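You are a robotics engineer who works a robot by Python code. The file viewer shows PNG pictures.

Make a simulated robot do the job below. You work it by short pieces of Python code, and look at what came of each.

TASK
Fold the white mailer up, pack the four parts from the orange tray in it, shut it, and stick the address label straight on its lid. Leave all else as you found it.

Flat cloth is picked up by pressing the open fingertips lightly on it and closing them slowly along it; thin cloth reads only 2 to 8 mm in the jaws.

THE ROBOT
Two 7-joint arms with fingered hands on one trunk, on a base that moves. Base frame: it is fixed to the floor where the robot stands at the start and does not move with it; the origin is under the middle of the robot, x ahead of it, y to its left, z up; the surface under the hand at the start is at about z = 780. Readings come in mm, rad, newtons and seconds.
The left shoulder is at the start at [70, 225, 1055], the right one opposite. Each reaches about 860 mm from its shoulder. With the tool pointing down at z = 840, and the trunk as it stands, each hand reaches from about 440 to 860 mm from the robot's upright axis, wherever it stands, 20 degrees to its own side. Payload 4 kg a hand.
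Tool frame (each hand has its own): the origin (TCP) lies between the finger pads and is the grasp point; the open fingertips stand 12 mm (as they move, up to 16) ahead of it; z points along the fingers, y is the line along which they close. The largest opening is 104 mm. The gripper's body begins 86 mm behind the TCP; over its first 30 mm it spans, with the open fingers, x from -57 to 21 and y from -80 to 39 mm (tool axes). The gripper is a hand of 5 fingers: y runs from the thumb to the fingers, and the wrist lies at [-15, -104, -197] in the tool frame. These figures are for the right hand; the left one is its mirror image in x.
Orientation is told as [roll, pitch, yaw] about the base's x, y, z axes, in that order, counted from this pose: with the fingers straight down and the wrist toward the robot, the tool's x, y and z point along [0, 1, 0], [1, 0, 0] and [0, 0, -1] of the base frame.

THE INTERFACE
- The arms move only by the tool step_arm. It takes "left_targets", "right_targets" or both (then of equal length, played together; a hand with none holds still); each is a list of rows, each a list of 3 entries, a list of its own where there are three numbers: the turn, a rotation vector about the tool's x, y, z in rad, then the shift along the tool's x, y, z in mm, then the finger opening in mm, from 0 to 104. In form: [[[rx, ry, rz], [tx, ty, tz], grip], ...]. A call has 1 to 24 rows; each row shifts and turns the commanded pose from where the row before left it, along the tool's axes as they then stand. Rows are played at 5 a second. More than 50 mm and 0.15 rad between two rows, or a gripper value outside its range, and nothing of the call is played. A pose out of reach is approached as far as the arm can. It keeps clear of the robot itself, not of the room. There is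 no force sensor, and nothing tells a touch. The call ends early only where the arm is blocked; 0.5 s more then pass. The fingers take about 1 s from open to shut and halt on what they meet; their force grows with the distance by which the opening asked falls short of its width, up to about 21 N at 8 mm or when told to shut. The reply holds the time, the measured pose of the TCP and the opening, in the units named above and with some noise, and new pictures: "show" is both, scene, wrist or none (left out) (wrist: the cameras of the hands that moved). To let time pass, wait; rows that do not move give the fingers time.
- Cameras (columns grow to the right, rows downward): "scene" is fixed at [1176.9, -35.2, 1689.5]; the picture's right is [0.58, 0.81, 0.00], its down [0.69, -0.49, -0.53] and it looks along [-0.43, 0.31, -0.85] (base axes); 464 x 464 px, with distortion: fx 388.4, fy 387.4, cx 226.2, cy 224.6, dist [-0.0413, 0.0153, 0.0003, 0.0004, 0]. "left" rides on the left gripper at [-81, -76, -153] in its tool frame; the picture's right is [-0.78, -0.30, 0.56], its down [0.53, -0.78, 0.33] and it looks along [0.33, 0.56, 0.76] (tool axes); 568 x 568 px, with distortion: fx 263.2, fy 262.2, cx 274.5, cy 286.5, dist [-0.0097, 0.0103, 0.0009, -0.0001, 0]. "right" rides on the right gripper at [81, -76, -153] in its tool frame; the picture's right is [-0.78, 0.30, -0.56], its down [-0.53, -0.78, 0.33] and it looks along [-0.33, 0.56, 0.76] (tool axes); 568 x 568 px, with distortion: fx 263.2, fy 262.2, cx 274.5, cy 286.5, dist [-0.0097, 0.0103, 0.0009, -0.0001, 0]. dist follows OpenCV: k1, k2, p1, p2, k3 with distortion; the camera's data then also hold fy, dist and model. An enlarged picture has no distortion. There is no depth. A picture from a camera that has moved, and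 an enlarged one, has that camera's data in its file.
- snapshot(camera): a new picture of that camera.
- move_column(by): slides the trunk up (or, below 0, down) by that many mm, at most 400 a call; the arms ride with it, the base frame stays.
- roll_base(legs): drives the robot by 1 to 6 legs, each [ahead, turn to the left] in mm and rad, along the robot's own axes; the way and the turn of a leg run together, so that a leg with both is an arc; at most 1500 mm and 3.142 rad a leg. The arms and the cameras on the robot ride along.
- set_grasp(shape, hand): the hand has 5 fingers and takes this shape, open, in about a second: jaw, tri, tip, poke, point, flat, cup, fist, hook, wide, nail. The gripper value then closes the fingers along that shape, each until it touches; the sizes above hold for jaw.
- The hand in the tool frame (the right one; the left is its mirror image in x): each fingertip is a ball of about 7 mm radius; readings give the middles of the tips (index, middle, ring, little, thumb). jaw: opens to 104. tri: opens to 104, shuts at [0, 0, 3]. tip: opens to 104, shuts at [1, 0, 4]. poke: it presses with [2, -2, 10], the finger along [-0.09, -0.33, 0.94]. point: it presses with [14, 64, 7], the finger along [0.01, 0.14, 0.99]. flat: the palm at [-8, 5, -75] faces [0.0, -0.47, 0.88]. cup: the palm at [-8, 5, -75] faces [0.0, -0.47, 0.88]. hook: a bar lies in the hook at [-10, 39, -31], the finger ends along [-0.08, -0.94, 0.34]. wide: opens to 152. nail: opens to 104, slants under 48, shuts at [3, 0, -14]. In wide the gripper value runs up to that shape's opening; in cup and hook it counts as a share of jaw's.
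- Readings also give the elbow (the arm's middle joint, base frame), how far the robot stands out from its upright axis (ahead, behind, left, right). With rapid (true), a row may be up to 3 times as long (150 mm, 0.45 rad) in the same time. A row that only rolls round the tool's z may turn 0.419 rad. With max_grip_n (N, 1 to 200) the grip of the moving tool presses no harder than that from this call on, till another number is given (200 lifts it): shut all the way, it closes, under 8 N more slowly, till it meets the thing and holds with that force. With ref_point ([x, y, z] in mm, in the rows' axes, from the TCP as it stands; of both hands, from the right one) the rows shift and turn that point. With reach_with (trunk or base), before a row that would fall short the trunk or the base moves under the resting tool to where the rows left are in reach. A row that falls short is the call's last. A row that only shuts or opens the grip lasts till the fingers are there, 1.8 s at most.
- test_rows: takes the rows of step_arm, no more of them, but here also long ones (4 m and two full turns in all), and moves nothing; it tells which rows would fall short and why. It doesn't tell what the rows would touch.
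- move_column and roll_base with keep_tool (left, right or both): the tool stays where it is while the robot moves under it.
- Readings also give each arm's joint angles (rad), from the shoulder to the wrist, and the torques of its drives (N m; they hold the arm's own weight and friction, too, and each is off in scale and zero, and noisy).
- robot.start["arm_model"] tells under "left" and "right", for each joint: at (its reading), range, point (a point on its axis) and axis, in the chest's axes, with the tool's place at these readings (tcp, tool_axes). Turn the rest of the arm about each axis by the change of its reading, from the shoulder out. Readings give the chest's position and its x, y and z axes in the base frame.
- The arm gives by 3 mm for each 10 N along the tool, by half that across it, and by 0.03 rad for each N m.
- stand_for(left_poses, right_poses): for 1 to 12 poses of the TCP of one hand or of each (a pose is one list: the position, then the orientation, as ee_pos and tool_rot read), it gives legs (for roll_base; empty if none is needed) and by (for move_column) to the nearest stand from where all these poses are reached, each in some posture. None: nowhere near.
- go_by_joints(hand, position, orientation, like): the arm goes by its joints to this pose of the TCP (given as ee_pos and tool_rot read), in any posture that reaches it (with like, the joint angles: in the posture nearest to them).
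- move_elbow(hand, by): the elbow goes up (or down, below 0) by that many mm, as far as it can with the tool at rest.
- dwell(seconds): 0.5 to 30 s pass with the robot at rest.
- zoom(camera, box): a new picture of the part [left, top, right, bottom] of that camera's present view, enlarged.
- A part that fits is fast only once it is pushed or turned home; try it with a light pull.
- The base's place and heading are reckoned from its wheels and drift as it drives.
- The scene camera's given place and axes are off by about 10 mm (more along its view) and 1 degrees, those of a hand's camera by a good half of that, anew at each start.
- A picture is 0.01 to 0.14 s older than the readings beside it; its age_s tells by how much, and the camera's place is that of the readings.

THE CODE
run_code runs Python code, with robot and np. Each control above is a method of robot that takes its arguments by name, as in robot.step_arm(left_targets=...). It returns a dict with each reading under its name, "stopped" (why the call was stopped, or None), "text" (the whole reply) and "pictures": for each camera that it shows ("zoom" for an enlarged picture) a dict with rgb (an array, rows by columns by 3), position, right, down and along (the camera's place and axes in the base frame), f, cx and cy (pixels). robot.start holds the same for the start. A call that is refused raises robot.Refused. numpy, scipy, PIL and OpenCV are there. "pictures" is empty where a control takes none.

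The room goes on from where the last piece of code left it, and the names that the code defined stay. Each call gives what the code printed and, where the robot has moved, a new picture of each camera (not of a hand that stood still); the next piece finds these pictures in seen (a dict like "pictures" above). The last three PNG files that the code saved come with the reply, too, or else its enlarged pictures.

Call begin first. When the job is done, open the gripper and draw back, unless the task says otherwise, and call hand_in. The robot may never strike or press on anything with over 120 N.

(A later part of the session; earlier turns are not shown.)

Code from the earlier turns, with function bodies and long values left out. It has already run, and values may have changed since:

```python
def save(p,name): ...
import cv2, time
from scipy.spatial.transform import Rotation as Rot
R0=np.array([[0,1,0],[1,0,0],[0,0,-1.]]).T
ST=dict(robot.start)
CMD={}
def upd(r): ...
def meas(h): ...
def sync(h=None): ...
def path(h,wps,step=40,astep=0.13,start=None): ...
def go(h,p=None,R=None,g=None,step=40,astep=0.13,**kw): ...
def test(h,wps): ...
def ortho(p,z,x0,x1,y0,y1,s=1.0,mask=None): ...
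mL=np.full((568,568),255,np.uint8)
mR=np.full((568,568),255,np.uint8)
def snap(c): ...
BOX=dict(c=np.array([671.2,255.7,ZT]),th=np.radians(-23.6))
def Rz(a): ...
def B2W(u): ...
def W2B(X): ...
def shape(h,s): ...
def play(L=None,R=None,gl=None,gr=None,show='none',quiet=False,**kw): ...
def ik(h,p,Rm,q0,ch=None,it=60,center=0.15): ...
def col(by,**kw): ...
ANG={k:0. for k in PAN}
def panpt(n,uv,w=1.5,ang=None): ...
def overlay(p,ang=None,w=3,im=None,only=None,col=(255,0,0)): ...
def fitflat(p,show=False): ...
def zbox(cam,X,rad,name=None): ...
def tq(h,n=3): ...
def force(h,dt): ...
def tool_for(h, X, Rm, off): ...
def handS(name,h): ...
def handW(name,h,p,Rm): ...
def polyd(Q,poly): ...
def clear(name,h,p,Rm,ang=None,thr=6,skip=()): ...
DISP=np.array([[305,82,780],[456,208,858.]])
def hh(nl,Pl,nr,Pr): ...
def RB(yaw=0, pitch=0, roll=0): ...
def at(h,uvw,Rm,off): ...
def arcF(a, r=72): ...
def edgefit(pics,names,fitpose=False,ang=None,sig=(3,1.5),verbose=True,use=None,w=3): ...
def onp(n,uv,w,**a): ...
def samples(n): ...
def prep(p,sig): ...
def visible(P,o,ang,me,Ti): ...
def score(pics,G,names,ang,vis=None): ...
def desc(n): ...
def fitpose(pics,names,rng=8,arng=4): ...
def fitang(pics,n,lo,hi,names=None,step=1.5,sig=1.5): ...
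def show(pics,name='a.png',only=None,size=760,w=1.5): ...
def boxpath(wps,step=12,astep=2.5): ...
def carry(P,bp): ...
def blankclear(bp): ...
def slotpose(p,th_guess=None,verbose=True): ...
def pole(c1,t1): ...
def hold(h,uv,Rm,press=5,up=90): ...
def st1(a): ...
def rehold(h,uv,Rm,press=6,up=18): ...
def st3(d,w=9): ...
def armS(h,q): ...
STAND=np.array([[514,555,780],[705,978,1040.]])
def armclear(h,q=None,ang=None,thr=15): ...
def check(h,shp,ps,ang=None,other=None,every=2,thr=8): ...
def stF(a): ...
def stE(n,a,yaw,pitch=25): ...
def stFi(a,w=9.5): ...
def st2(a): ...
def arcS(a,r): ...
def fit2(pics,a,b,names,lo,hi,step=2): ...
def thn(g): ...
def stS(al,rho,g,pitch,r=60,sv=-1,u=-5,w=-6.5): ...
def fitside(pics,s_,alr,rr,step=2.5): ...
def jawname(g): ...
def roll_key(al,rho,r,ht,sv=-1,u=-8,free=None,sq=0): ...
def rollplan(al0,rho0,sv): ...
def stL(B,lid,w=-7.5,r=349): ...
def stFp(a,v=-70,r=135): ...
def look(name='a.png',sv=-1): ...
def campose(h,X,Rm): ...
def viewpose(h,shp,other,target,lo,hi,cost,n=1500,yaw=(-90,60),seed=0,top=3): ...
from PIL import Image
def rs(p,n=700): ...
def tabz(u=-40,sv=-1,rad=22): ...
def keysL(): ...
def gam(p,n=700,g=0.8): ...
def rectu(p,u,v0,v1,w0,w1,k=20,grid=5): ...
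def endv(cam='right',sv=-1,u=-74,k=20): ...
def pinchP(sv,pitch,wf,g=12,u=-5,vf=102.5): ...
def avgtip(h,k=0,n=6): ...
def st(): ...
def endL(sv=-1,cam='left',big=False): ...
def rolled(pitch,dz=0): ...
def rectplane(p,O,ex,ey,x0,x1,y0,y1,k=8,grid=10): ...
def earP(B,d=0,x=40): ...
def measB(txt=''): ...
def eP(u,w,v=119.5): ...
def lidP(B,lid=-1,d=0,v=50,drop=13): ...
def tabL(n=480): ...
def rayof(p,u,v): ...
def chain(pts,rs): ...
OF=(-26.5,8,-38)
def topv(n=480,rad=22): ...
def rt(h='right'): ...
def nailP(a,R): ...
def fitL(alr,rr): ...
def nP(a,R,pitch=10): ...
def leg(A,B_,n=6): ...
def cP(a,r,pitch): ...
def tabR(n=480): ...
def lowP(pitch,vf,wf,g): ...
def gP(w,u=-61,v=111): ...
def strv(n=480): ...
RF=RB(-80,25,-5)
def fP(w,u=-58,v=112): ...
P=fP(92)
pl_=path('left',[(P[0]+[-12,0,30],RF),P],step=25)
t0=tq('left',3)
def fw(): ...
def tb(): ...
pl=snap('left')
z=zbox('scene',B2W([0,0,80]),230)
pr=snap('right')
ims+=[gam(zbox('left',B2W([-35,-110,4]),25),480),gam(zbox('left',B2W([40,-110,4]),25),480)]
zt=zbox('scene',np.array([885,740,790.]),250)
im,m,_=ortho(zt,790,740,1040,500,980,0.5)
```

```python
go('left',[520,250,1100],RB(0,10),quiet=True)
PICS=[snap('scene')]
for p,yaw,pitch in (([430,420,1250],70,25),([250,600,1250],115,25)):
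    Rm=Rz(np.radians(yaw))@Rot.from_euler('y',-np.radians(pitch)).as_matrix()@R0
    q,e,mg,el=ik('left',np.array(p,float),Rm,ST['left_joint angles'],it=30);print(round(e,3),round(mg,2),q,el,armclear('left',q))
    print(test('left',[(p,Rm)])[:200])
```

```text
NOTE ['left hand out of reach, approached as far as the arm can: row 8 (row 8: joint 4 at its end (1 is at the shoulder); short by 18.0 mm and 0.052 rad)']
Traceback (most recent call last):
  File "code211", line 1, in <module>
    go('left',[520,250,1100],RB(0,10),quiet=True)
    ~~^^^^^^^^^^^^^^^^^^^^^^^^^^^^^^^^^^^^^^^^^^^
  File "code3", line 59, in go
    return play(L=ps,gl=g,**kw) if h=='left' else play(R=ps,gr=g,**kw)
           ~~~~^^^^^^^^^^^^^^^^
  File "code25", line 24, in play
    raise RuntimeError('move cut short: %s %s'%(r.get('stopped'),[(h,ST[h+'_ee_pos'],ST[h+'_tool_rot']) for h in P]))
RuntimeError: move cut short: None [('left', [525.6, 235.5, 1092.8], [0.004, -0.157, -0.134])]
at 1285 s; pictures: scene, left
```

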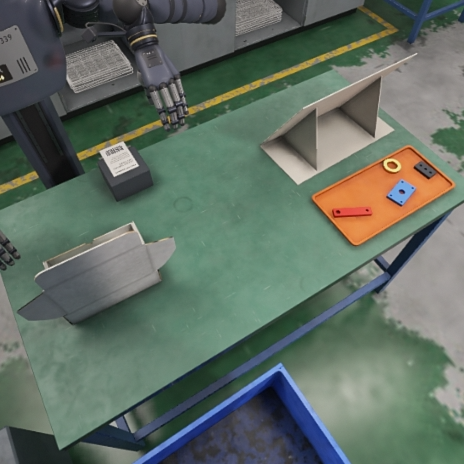

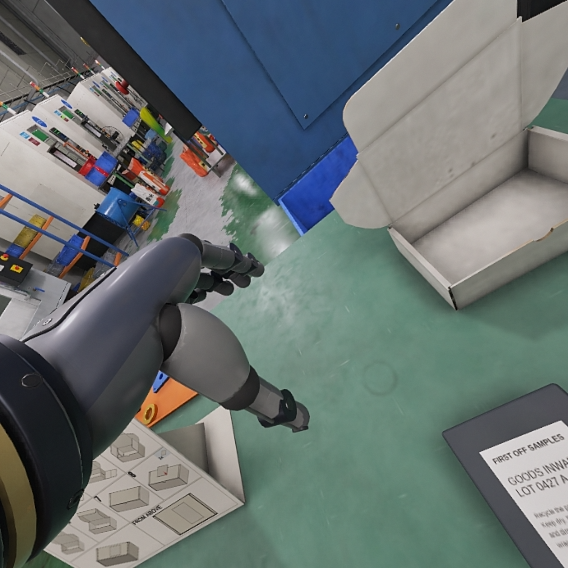

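```python
def RW(yaw,pitch=0,roll=0): return Rz(np.radians(yaw))@Rot.from_euler('x',np.radians(roll)).as_matrix()@Rot.from_euler('y',-np.radians(pitch)).as_matrix()@R0
for p,yaw,pitch in (([620,480,1180],60,15),([520,680,1200],75,15),([300,780,1200],110,15),([60,760,1200],150,15)):
    Rm=RW(yaw,pitch);q,e,mg,el=ik('left',np.array(p,float),Rm,ST['left_joint angles'],it=30);print(round(e,3),round(mg,2),q,el,armclear('left',q))
print(test('left',[([600,330,1150],RW(15,15)),([620,480,1180],RW(60,15)),([520,680,1200],RW(75,15)),([300,780,1200],RW(110,15))])[:300]);print(ST['stands out'])
```

```text
0.0 0.02 [ 1.5  1.2 -1.   1.9  0.7 -2.   1.3] [ 307.8  523.7 1207.4] []
0.0 0.53 [ 0.3  1.9 -0.1  1.7  1.  -1.5  1.3] [ 158.7  533.6 1318.9] []
0.0 0.35 [ 0.7  2.2 -0.8  1.6  1.1 -1.5  1.5] [  59.2  494.8 1358. ] []
0.0 0.07 [ 0.9  2.5 -1.2  1.6  1.2 -1.7  1.8] [ -19.8  436.7 1371.7] []
every row is in reach
left fingertips at the last pose, as now bent (base frame): [[289.0, 837.0, 1216.0], [272.0, 831.0, 1215.0], [257.0, 826.0, 1218.0], [245.0, 812.0, 1235.0], [321.0, 727.0, 1186.0]]
[533.0, 270.0, 603.0, 587.0]
at 1288 s; pictures: scene
```

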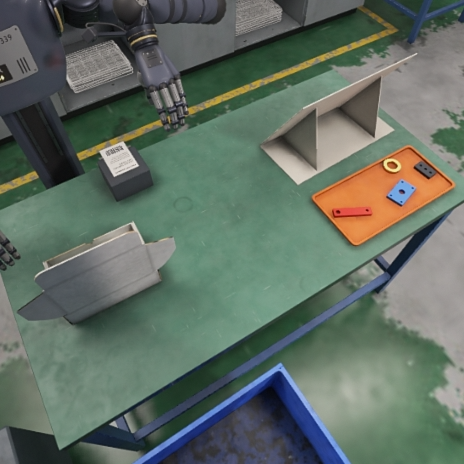

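```python
play(L=path('left',[([600,330,1150],RW(15,15)),([620,480,1180],RW(60,15)),([520,680,1200],RW(80,15))]),quiet=True);p1=snap('left')
play(L=path('left',[([330,780,1200],RW(120,15))]),quiet=True);p2=snap('left')
ims=[]
for p,mk in ((snap('scene'),None),(p1,mL),(p2,mL)):
    im,m,_=ortho(p,0,-1000,2400,-400,2800,6,mask=mk);im=im.copy();im[m==0]=0
    for x in range(-1000,2401,500):
        for y in range(0,2801,500): cv2.circle(im,(int((2800-y)/6),int((2400-x)/6)),2,(255,0,0),-1)
    T=np.array([[270,-280],[950,-280],[1030,1035],[350,1035]]);cv2.polylines(im,[np.c_[(2800-T[:,1])/6,(2400-T[:,0])/6].astype(np.int32)],True,(255,255,0),1);ims.append(im)
Image.fromarray(np.hstack(ims).astype(np.uint8)).save('a.png');Image.fromarray(np.hstack([gam(p1,760,1),gam(p2,760,1)])).save('b.png')
```

```text
at 1297 s; pictures: scene, left, a.png, b.png
```

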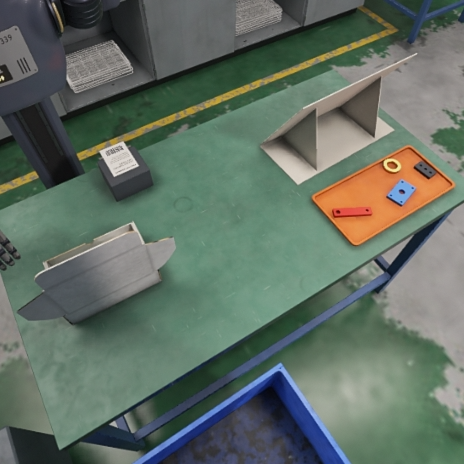

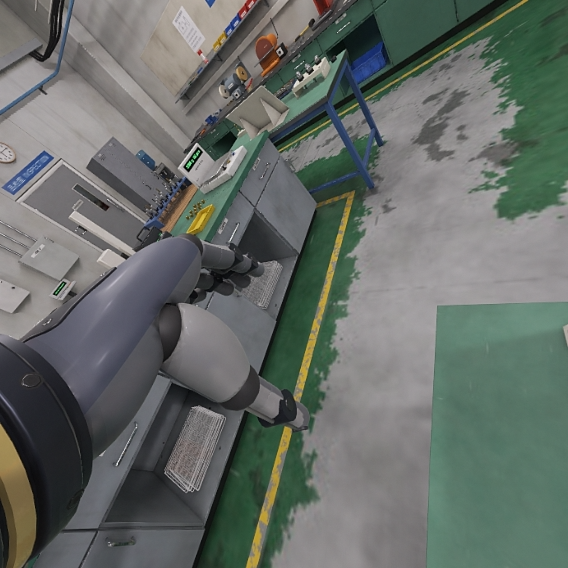

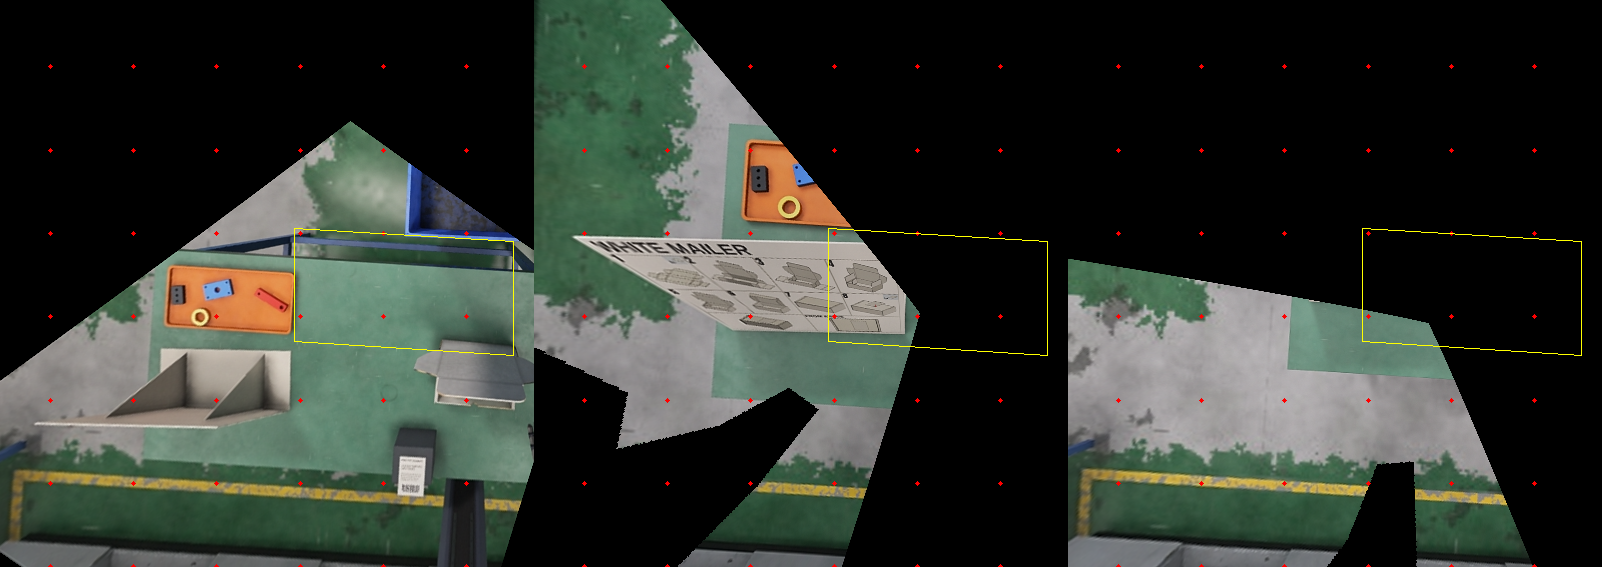

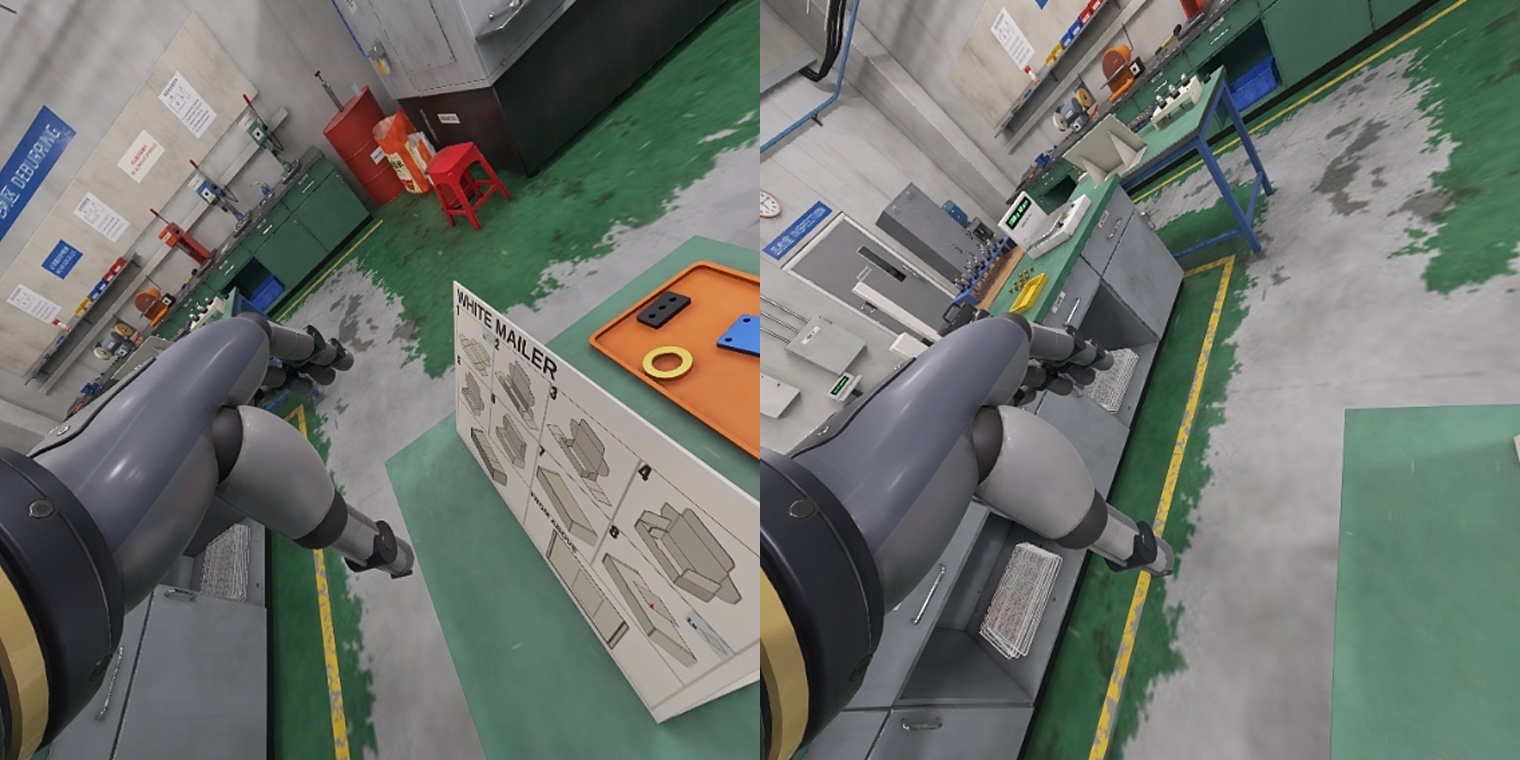

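```python
play(L=path('left',[([520,680,1200],RW(80,15)),([640,560,1200],RW(50,15))]),quiet=True);p3=snap('left')
play(L=path('left',[([700,420,1200],RW(35,25))]),quiet=True);p4=snap('left')
ims=[]
for p in (p3,p4):
    im,m,_=ortho(p,0,400,3400,-400,2800,5,mask=mL);im=im.copy();im[m==0]=0
    for x in range(500,3401,500):
        for y in range(0,2801,500): cv2.circle(im,(int((2800-y)/5),int((3400-x)/5)),2,(255,0,0),-1);cv2.putText(im,'%d,%d'%(x/100,y/100),(int((2800-y)/5),int((3400-x)/5)),0,0.35,(255,0,0),1)
    T=np.array([[270,-280],[950,-280],[1030,1035],[350,1035]]);cv2.polylines(im,[np.c_[(2800-T[:,1])/5,(3400-T[:,0])/5].astype(np.int32)],True,(255,255,0),1);ims.append(im)
Image.fromarray(np.hstack(ims).astype(np.uint8)).save('a.png');Image.fromarray(np.hstack([gam(p3,760,1),gam(p4,760,1)])).save('b.png')
```

```text
at 1305 s; pictures: scene, left, a.png, b.png
```

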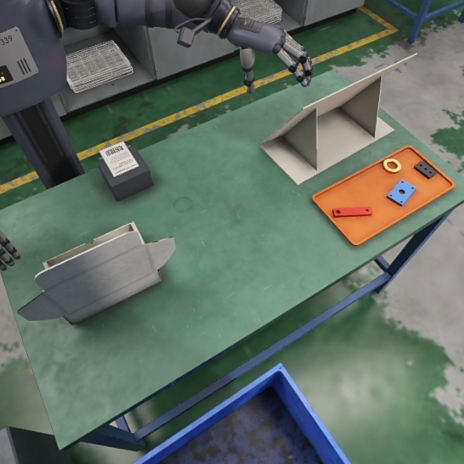

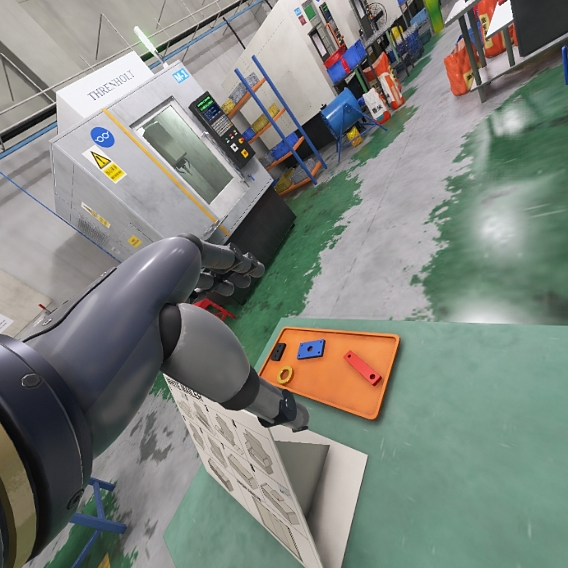

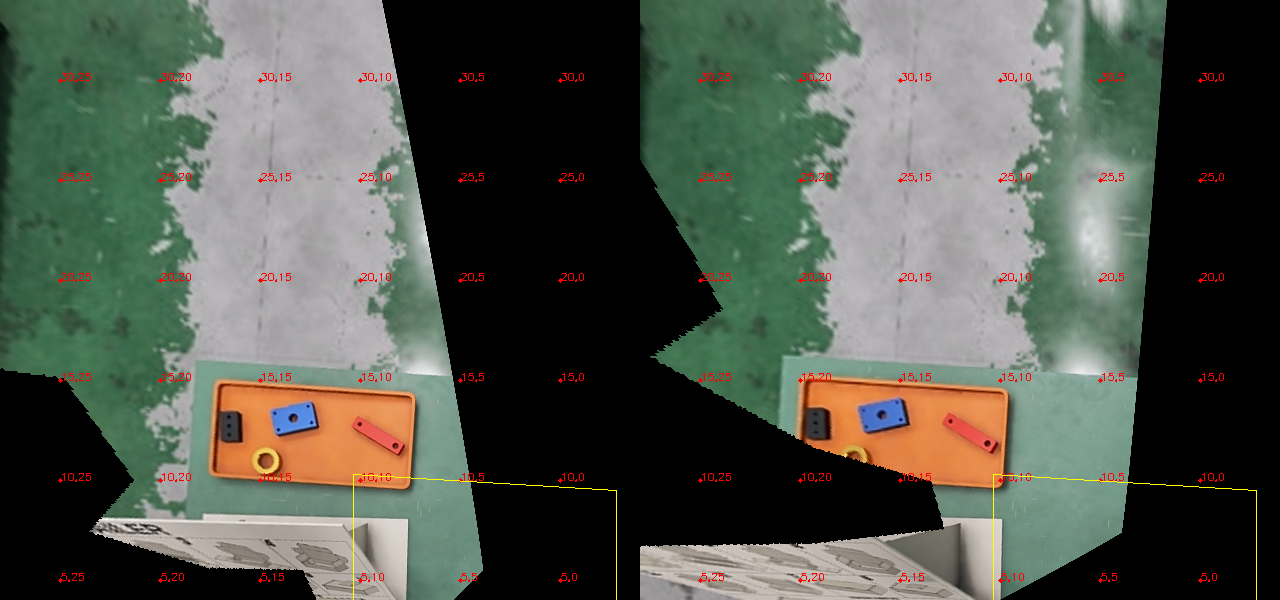

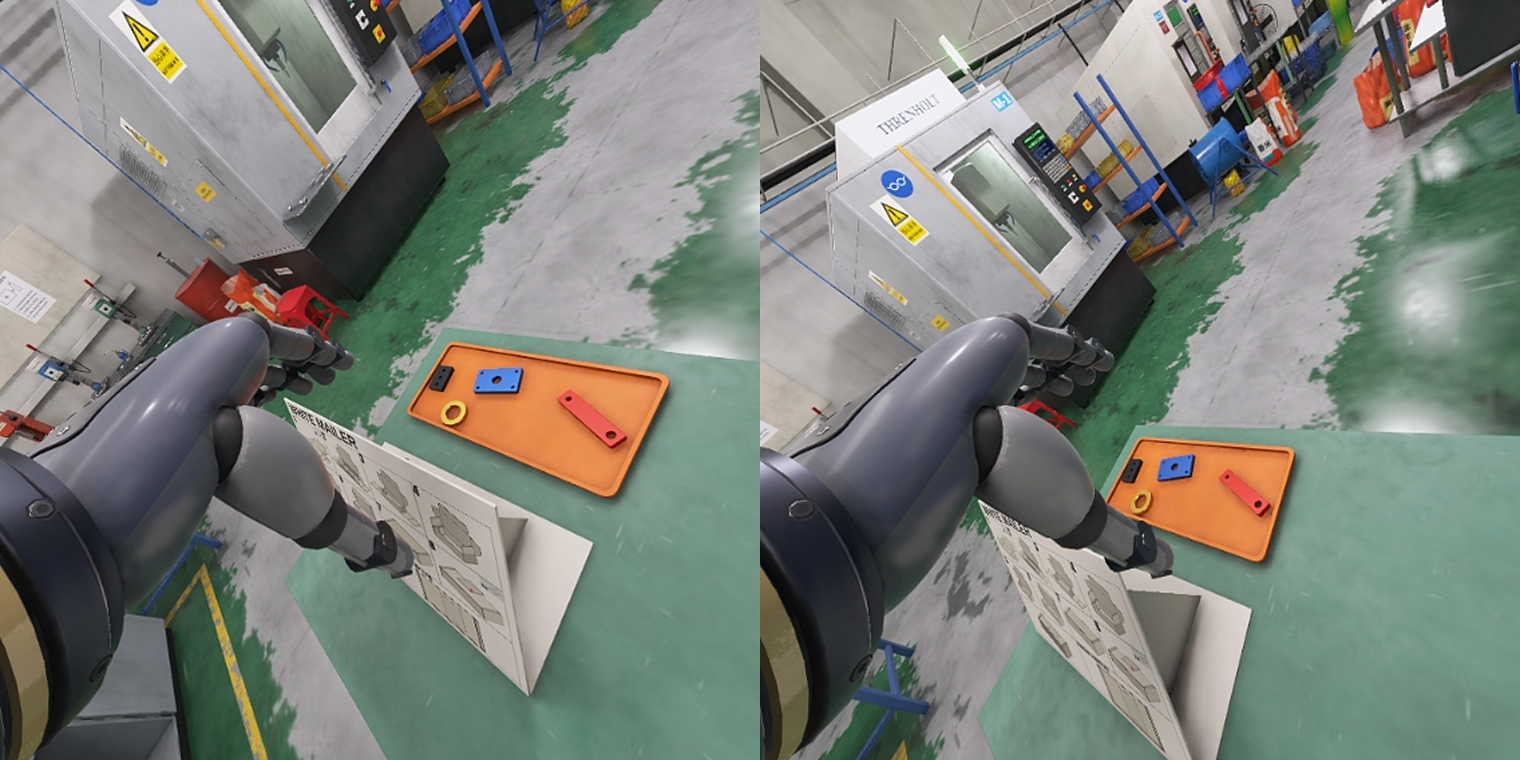

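```python
def base():
    x,y,h=ST['robot x, y, heading'];return np.array([x,y,0.]),h
def rel(p,Rm):
    b,h=base();return (b+Rz(h)@np.array(p,float),Rz(h)@Rm)
def travel(h,z=985): 
    s=1 if h=='left' else -1;return rel([520,s*235,z],RW(-s*12,25))
for h in('left','right'):
    P=travel(h);q,e,mg,el=ik(h,*P,ST[h+'_joint angles'],it=30);print(h,P[0],round(mg,2),q,el,clear('jaw104',h,*P,thr=30))
pl_=path('left',[([660,330,1100],RW(5,25)),travel('left')]);pr_=path('right',[travel('right')])
check('right','jaw104',pr_,every=1,thr=15)
play(L=pl_,R=pr_)
print(ST['stands out'],ST['left_elbow'],ST['right_elbow'])
```

```text
left [621.7 238.9 985. ] 0.22 [ 0.6  1.2 -0.8  2.3  0.4 -0.9  1. ] [ 254.1  531.  1107.3] []
right [ 620.7 -231.1  985. ] 0.21 [ 0.7  1.2 -0.9  2.3  0.4 -0.9  1.1] [ 260.5 -528.8 1111.7] []
checked 3 q end [ 0.7  1.2 -0.9  2.3  0.4 -0.9  1.1]
left pos [619.  238.3 984.4] err [-2.7 -0.6 -0.6] aerr 0.010 grip 94.6 q [ 0.6  1.2 -0.8  2.3  0.4 -0.9  1. ]
right pos [ 620.8 -230.3  984. ] err [ 0.1  0.8 -1. ] aerr 0.006 grip 96.3 q [ 0.7  1.2 -0.9  2.3  0.4 -0.9  1.1]
[588.0, 270.0, 607.0, 603.0] [255.5, 530.5, 1113.2] [263.5, -531.6, 1113.4]
at 1310 s; pictures: scene, right, left
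```

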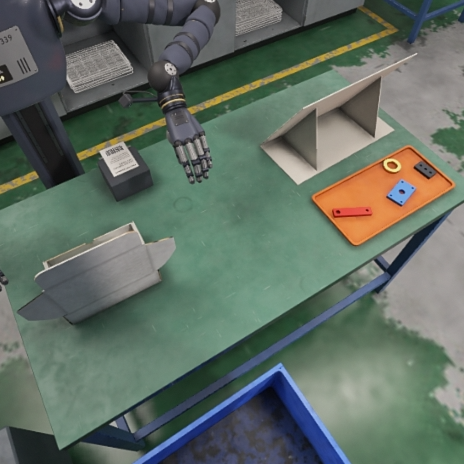

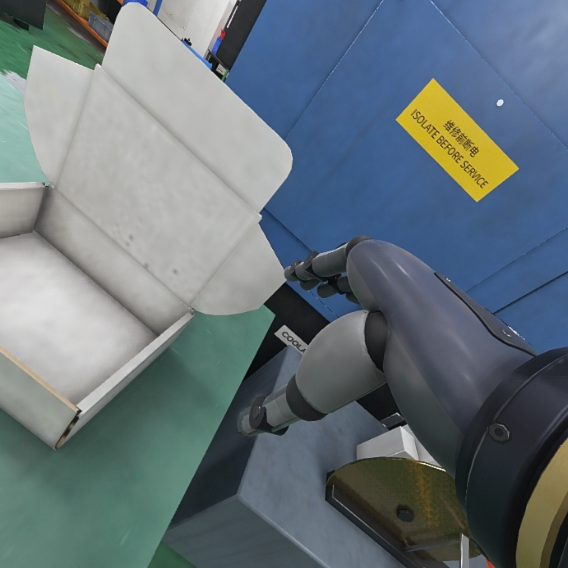

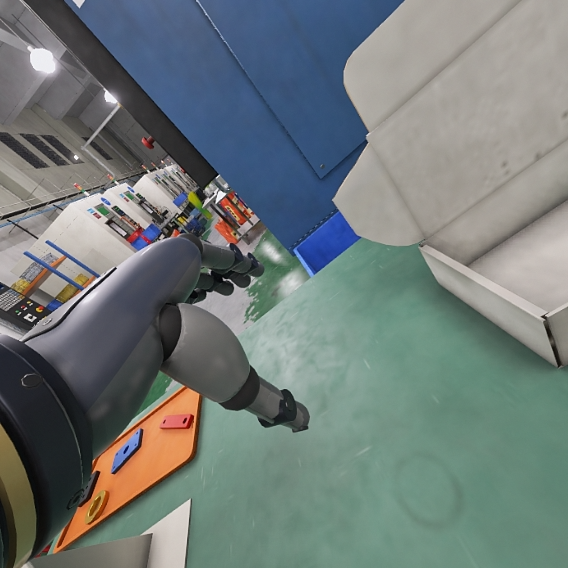

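```python
for h in('left','right'):
    r=upd(robot.move_elbow(hand=h,by=-170));print(ST[h+'_elbow'],np.round(ST[h+'_joint angles'],2))
print(ST['stands out']);col(130)
def roll(legs):
    r=upd(robot.roll_base(legs=[[float(a),float(b)] for a,b in legs]));sync()
    odd=[l for l in r['text'].split('\n') if not any(l.startswith(k) for k in ('clock','left_','right_','trunk travel','robot x','stands out','chest','left joints allow','right joints allow'))]
    print(ST['robot x, y, heading'],r.get('stopped'),odd);return r
roll([[-220,0]])
```

```text
[226.7, 417.5, 943.4] [ 0.1  0.6 -0.1  2.3  0.5 -1.2  0.3]
[231.0, -421.5, 945.3] [ 0.2  0.7 -0.1  2.3  0.5 -1.2  0.4]
[587.0, 270.0, 495.0, 499.0]
chest [101.1, -1.9, 1334.5]
[-122.1, -2.5, -0.004] None []
at 1321 s; pictures: scene, right, left
```

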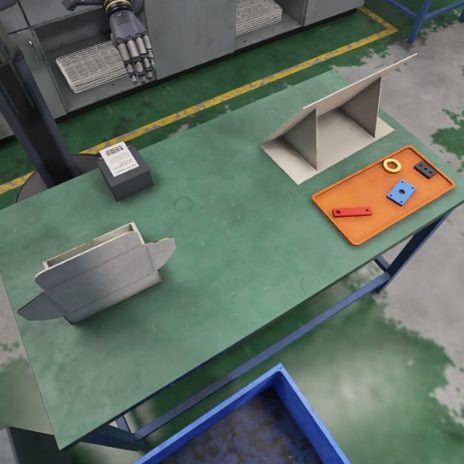

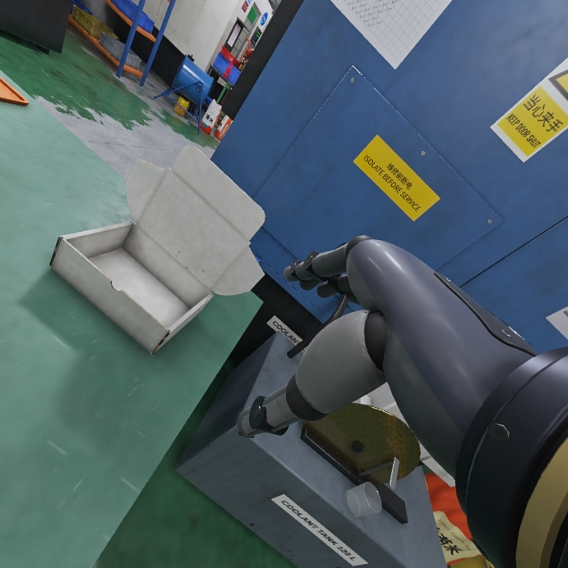

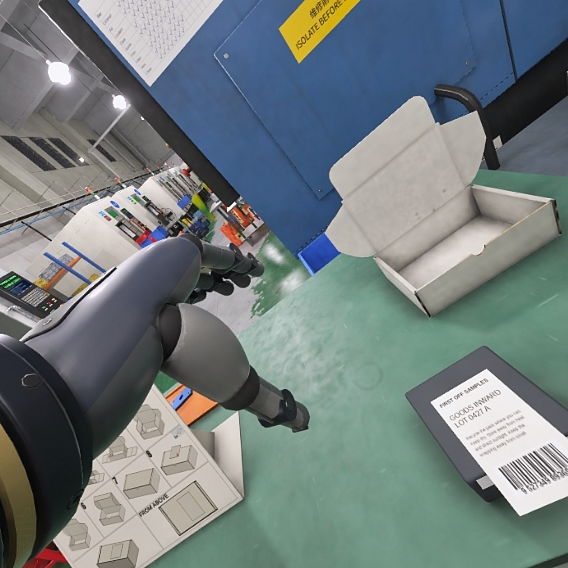

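```python
def turnto(hd):
    b,h=base();d=(np.radians(hd)-h+np.pi)%(2*np.pi)-np.pi;return [0,d]
roll([turnto(88),[800,0]]);roll([[820,0]]);roll([turnto(0)])
```

```text
[-114.9, 798.8, 1.555] None []
[-107.9, 1621.1, 1.571] None []
[-107.4, 1618.7, -0.012] None []
at 1342 s; pictures: scene, right, left
```

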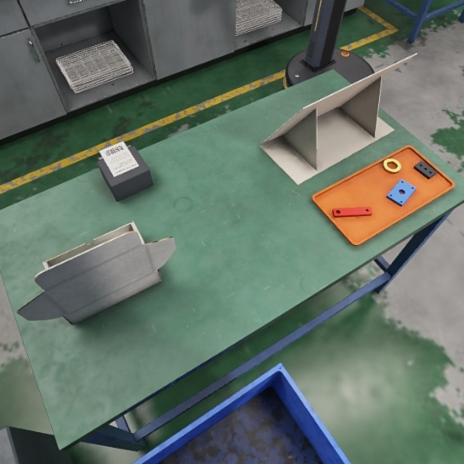

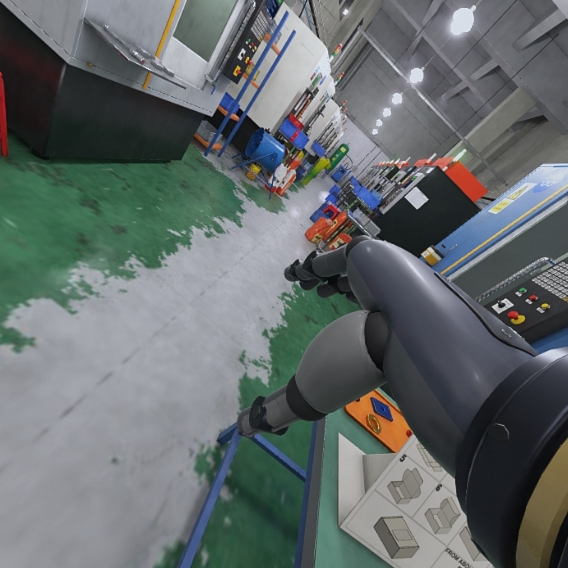

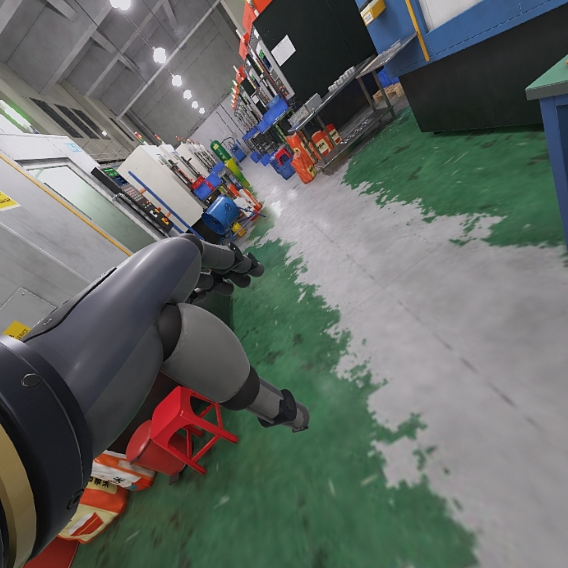

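```python
import inspect
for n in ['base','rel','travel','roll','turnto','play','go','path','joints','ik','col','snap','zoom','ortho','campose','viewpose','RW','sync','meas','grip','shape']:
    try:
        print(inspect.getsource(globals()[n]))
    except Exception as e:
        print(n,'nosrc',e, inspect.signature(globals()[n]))
print(base())
print({k:v for k,v in ST.items() if k not in('pictures','text')})
```

```text
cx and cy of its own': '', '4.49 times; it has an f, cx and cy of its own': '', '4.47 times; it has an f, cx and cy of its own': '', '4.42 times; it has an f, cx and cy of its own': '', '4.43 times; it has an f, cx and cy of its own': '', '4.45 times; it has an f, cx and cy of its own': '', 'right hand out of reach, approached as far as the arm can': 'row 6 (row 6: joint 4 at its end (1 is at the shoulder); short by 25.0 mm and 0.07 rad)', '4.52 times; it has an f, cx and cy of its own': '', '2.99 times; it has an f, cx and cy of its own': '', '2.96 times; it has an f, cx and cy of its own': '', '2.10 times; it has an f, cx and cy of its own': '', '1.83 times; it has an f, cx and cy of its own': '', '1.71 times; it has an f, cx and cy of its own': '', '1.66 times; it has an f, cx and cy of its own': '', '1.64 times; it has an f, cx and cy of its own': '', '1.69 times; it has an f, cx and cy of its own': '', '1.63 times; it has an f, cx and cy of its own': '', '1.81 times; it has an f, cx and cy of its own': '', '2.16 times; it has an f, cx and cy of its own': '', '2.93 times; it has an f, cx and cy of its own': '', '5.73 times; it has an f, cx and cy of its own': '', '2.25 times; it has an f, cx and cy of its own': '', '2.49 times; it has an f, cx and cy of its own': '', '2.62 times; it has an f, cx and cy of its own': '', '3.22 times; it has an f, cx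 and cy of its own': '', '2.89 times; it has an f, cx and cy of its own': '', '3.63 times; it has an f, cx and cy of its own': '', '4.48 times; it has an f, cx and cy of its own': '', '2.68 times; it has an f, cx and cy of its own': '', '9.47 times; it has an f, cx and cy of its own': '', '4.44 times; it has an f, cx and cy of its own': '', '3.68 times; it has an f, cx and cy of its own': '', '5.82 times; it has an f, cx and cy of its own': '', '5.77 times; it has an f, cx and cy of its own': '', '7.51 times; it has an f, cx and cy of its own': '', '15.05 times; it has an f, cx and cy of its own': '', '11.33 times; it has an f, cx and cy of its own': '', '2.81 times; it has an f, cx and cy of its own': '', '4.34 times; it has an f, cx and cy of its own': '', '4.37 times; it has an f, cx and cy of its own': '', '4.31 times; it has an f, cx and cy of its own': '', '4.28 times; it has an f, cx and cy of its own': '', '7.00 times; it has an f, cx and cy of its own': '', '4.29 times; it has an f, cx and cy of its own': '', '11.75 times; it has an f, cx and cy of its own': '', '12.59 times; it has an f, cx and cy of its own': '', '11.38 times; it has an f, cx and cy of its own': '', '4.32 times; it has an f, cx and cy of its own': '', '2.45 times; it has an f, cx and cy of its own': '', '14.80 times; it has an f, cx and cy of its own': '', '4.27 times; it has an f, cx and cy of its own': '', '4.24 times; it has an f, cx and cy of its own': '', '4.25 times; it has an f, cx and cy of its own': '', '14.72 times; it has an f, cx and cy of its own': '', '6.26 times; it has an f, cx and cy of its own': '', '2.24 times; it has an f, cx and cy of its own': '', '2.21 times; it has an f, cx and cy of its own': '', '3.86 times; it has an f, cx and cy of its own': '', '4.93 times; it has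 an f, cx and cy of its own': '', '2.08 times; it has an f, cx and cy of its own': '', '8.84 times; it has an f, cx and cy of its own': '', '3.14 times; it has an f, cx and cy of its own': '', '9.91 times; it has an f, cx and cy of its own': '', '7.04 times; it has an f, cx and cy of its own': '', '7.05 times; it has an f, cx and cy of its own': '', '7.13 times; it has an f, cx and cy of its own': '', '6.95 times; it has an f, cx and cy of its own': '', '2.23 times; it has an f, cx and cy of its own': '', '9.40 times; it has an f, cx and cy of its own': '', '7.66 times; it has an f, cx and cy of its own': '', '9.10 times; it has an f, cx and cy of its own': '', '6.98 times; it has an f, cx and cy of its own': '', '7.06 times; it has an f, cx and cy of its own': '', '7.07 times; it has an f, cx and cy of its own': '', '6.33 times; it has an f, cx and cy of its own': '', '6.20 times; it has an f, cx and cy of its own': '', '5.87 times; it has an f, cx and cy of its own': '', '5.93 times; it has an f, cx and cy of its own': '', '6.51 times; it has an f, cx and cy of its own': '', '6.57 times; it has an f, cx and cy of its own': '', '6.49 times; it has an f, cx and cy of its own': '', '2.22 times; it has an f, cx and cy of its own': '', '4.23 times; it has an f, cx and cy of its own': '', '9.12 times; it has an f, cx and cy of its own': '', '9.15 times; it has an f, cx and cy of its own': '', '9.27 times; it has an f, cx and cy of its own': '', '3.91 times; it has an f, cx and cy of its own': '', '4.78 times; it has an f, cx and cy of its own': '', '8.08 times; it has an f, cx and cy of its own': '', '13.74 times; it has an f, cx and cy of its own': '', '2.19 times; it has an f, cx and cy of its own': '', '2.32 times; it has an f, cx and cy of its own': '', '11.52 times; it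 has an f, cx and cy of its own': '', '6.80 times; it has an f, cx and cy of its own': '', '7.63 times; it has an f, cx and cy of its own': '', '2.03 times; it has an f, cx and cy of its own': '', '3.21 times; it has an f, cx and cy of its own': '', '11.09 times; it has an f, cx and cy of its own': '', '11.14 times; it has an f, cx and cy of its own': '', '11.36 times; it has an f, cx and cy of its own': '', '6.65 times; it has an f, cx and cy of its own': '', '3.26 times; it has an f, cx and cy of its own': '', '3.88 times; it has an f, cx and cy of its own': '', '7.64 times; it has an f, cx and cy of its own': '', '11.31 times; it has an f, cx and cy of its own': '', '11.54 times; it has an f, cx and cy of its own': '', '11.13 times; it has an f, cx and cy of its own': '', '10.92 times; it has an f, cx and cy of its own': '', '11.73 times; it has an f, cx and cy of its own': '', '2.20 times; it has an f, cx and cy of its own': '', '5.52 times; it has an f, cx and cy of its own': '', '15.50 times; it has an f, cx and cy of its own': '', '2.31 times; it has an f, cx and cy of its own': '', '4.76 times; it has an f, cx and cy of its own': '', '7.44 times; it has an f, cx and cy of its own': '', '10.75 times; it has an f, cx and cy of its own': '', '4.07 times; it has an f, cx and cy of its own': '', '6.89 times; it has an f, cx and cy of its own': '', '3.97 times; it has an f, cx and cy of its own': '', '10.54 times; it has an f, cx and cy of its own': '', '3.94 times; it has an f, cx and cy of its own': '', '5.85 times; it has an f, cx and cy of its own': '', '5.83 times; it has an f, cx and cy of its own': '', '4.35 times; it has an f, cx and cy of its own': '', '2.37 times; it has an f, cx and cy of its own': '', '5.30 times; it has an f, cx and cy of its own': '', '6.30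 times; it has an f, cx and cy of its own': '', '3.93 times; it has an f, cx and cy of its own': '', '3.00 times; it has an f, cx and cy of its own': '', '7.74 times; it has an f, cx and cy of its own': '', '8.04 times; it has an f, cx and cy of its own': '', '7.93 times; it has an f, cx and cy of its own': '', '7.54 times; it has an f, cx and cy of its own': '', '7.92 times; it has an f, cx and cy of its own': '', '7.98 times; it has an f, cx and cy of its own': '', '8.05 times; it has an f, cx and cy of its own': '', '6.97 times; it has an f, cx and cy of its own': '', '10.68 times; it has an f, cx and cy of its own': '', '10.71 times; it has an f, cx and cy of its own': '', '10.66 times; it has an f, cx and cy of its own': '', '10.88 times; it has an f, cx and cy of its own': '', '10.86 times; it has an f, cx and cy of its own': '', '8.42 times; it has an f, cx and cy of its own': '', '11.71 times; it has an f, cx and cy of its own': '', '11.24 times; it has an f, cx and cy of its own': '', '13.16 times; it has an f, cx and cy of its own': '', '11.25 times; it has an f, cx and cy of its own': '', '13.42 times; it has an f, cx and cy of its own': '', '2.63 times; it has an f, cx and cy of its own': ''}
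at 1342 s; pictures: none, as the robot has not moved
```

```python
import inspect
for k in list(ST.keys()):
    if 'times;' in k: del ST[k]
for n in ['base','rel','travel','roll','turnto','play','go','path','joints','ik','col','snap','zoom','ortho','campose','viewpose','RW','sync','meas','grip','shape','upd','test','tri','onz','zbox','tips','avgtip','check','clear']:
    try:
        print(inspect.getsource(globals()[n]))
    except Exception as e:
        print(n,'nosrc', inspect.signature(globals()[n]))
print(base())
print(list(ST.keys())[:60])
```

```text
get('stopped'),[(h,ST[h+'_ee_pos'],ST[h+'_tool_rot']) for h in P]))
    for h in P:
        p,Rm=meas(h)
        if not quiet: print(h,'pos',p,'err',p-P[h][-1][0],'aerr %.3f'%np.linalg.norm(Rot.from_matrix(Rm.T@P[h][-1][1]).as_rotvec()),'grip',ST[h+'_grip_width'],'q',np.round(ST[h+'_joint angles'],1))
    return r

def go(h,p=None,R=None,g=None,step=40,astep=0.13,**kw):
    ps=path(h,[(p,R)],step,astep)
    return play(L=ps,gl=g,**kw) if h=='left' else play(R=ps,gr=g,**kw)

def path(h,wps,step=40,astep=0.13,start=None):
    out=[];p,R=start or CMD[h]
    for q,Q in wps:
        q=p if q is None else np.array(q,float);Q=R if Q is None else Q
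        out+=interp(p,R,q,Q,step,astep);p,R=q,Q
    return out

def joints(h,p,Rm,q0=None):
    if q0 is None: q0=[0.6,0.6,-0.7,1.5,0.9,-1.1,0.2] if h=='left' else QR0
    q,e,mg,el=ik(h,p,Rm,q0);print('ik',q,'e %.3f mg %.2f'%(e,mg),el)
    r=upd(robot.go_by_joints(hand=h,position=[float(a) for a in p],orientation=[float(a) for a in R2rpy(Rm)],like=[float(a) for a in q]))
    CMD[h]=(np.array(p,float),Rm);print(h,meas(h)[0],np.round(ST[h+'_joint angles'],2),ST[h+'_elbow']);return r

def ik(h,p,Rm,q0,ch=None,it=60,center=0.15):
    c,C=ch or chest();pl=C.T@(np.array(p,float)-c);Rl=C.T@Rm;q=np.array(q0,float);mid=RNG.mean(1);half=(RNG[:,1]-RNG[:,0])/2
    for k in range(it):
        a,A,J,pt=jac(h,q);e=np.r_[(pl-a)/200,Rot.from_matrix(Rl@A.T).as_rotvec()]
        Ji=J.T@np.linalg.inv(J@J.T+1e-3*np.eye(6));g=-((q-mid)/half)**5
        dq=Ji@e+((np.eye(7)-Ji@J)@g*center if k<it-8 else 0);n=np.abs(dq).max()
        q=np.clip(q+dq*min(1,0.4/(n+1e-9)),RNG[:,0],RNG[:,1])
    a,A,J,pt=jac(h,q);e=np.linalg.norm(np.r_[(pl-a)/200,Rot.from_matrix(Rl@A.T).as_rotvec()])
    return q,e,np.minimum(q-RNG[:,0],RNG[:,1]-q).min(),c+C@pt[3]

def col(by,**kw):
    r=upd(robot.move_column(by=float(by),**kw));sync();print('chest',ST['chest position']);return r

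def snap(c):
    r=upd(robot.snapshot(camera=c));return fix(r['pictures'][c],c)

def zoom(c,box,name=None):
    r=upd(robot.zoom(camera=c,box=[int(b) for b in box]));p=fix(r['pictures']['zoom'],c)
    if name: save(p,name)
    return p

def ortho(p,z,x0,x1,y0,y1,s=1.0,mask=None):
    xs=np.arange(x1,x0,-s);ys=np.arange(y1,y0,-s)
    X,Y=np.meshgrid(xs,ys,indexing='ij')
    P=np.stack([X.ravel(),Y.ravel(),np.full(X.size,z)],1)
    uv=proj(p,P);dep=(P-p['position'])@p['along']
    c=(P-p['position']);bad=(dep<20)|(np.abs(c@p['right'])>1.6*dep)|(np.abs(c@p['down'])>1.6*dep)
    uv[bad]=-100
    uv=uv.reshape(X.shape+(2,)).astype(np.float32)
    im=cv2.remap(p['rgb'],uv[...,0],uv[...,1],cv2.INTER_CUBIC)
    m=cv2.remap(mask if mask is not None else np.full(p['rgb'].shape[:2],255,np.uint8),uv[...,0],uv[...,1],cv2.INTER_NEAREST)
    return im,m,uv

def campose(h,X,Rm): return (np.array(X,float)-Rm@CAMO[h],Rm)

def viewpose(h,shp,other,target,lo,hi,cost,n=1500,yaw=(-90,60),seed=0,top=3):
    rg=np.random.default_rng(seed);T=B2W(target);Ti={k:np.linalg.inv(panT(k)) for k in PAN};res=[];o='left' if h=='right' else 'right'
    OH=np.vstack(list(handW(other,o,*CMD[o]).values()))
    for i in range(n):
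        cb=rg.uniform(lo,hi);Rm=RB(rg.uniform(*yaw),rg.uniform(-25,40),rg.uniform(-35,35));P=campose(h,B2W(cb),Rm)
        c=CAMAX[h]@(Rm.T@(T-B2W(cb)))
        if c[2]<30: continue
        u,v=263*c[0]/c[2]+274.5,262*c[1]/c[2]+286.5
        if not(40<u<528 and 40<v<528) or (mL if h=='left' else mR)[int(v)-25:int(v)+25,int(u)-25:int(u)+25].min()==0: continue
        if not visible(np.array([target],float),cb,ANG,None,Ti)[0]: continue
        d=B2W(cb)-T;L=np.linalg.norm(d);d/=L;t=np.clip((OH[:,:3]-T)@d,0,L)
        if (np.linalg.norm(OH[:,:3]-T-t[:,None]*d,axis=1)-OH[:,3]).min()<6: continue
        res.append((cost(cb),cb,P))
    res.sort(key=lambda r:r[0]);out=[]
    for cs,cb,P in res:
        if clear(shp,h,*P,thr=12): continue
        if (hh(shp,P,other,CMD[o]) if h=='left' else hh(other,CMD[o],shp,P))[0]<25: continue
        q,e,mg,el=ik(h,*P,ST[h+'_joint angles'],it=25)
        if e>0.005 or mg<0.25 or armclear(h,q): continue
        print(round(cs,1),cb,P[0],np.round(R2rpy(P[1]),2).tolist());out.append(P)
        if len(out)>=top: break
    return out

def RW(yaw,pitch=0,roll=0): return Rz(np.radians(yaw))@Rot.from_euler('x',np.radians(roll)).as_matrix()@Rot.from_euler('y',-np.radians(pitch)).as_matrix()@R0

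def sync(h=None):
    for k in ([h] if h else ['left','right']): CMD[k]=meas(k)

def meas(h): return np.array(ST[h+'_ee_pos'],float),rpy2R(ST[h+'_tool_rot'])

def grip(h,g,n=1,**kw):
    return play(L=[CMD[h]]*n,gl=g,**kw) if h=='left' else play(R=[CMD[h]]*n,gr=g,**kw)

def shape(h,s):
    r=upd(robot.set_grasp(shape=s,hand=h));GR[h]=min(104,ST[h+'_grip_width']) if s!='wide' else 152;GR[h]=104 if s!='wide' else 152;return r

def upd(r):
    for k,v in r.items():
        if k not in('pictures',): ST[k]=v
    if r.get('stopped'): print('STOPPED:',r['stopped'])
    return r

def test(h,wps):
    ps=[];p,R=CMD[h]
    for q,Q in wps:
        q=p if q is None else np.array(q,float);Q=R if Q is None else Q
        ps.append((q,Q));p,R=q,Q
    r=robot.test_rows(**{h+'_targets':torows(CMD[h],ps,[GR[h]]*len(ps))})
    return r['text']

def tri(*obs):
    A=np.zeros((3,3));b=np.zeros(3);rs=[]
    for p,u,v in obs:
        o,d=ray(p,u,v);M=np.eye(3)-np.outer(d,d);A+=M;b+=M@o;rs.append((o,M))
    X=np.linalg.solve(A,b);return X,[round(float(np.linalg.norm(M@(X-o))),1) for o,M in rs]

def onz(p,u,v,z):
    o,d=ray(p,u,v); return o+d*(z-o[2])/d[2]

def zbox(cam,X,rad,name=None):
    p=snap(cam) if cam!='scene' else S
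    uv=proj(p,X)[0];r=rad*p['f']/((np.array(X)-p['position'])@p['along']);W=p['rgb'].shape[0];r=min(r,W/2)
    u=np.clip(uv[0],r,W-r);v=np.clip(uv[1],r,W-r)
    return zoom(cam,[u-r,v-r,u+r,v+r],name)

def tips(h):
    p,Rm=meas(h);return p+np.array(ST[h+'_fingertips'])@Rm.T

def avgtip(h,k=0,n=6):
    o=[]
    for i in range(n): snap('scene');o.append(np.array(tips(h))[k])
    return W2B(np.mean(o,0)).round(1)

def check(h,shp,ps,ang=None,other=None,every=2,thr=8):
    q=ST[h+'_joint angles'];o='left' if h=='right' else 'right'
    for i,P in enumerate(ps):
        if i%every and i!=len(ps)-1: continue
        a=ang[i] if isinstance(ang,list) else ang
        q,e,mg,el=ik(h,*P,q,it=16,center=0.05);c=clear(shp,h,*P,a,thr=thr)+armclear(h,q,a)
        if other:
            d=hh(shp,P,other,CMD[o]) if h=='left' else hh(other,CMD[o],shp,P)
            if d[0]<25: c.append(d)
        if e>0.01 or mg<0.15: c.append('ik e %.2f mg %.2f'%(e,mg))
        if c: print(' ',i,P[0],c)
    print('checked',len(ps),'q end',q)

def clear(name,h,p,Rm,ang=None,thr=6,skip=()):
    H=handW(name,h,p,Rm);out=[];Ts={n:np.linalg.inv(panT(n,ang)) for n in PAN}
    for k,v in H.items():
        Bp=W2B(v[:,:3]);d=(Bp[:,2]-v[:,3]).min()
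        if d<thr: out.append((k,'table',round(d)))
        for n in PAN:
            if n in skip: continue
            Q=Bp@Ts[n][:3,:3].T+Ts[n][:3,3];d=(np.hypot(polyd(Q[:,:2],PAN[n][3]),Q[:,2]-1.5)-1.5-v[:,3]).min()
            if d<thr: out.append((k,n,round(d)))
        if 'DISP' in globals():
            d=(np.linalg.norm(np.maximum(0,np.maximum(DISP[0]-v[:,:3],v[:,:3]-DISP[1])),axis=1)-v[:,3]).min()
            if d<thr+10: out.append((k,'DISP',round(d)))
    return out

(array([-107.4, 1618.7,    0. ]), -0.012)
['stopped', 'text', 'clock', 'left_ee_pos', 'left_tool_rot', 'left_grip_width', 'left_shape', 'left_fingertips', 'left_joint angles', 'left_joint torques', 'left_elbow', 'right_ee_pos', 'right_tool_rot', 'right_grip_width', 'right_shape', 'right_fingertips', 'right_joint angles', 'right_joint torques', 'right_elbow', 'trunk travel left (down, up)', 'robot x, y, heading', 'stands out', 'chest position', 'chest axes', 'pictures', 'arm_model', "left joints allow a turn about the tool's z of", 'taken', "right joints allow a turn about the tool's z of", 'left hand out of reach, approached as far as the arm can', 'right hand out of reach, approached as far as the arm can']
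at 1342 s; pictures: none, as the robot has not moved
```

```python
print(ST['robot x, y, heading'],ST['stands out'],ST['trunk travel left (down, up)'],ST['chest position'])
print(DISP,STAND)
save(snap('scene'),'s.png')
```

```text
[-107.4, 1618.7, -0.012] [588.0, 270.0, 494.0, 497.0] [-829.0, 111.0] [-107.6, 1617.5, 1334.5]
[[305.  82. 780.]
 [456. 208. 857.]] [[ 514.  555.  780.]
 [ 705.  978. 1040.]]
at 1344 s; pictures: s.png
```

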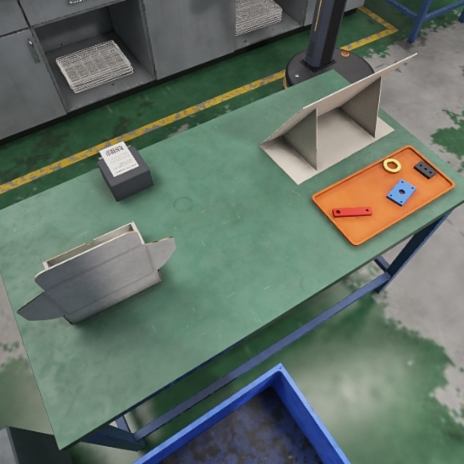

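```python
pl=snap('left');pr=snap('right')
im=np.hstack([pl['rgb'],pr['rgb']]);from PIL import Image
Image.fromarray(im).save('a.png')
ims=[]
for p,m in((pl,mL),(pr,mR)):
    o,mm,uv=ortho(p,0,-400,2400,200,2800,4,m);o=o.copy();o[mm==0]//=3
    for x in range(0,2401,500): cv2.line(o,(0,int((2400-x)/4)),(o.shape[1],int((2400-x)/4)),(255,255,0),1);cv2.putText(o,'x%d'%x,(2,int((2400-x)/4)-2),0,0.4,(255,255,0))
    for y in range(500,2801,500): cv2.line(o,(int((2800-y)/4),0),(int((2800-y)/4),o.shape[0]),(255,255,0),1);cv2.putText(o,'y%d'%y,(int((2800-y)/4)+2,12),0,0.4,(255,255,0))
    ims.append(o)
Image.fromarray(np.hstack(ims)).save('b.png')
```

```text
at 1346 s; pictures: a.png, b.png
```

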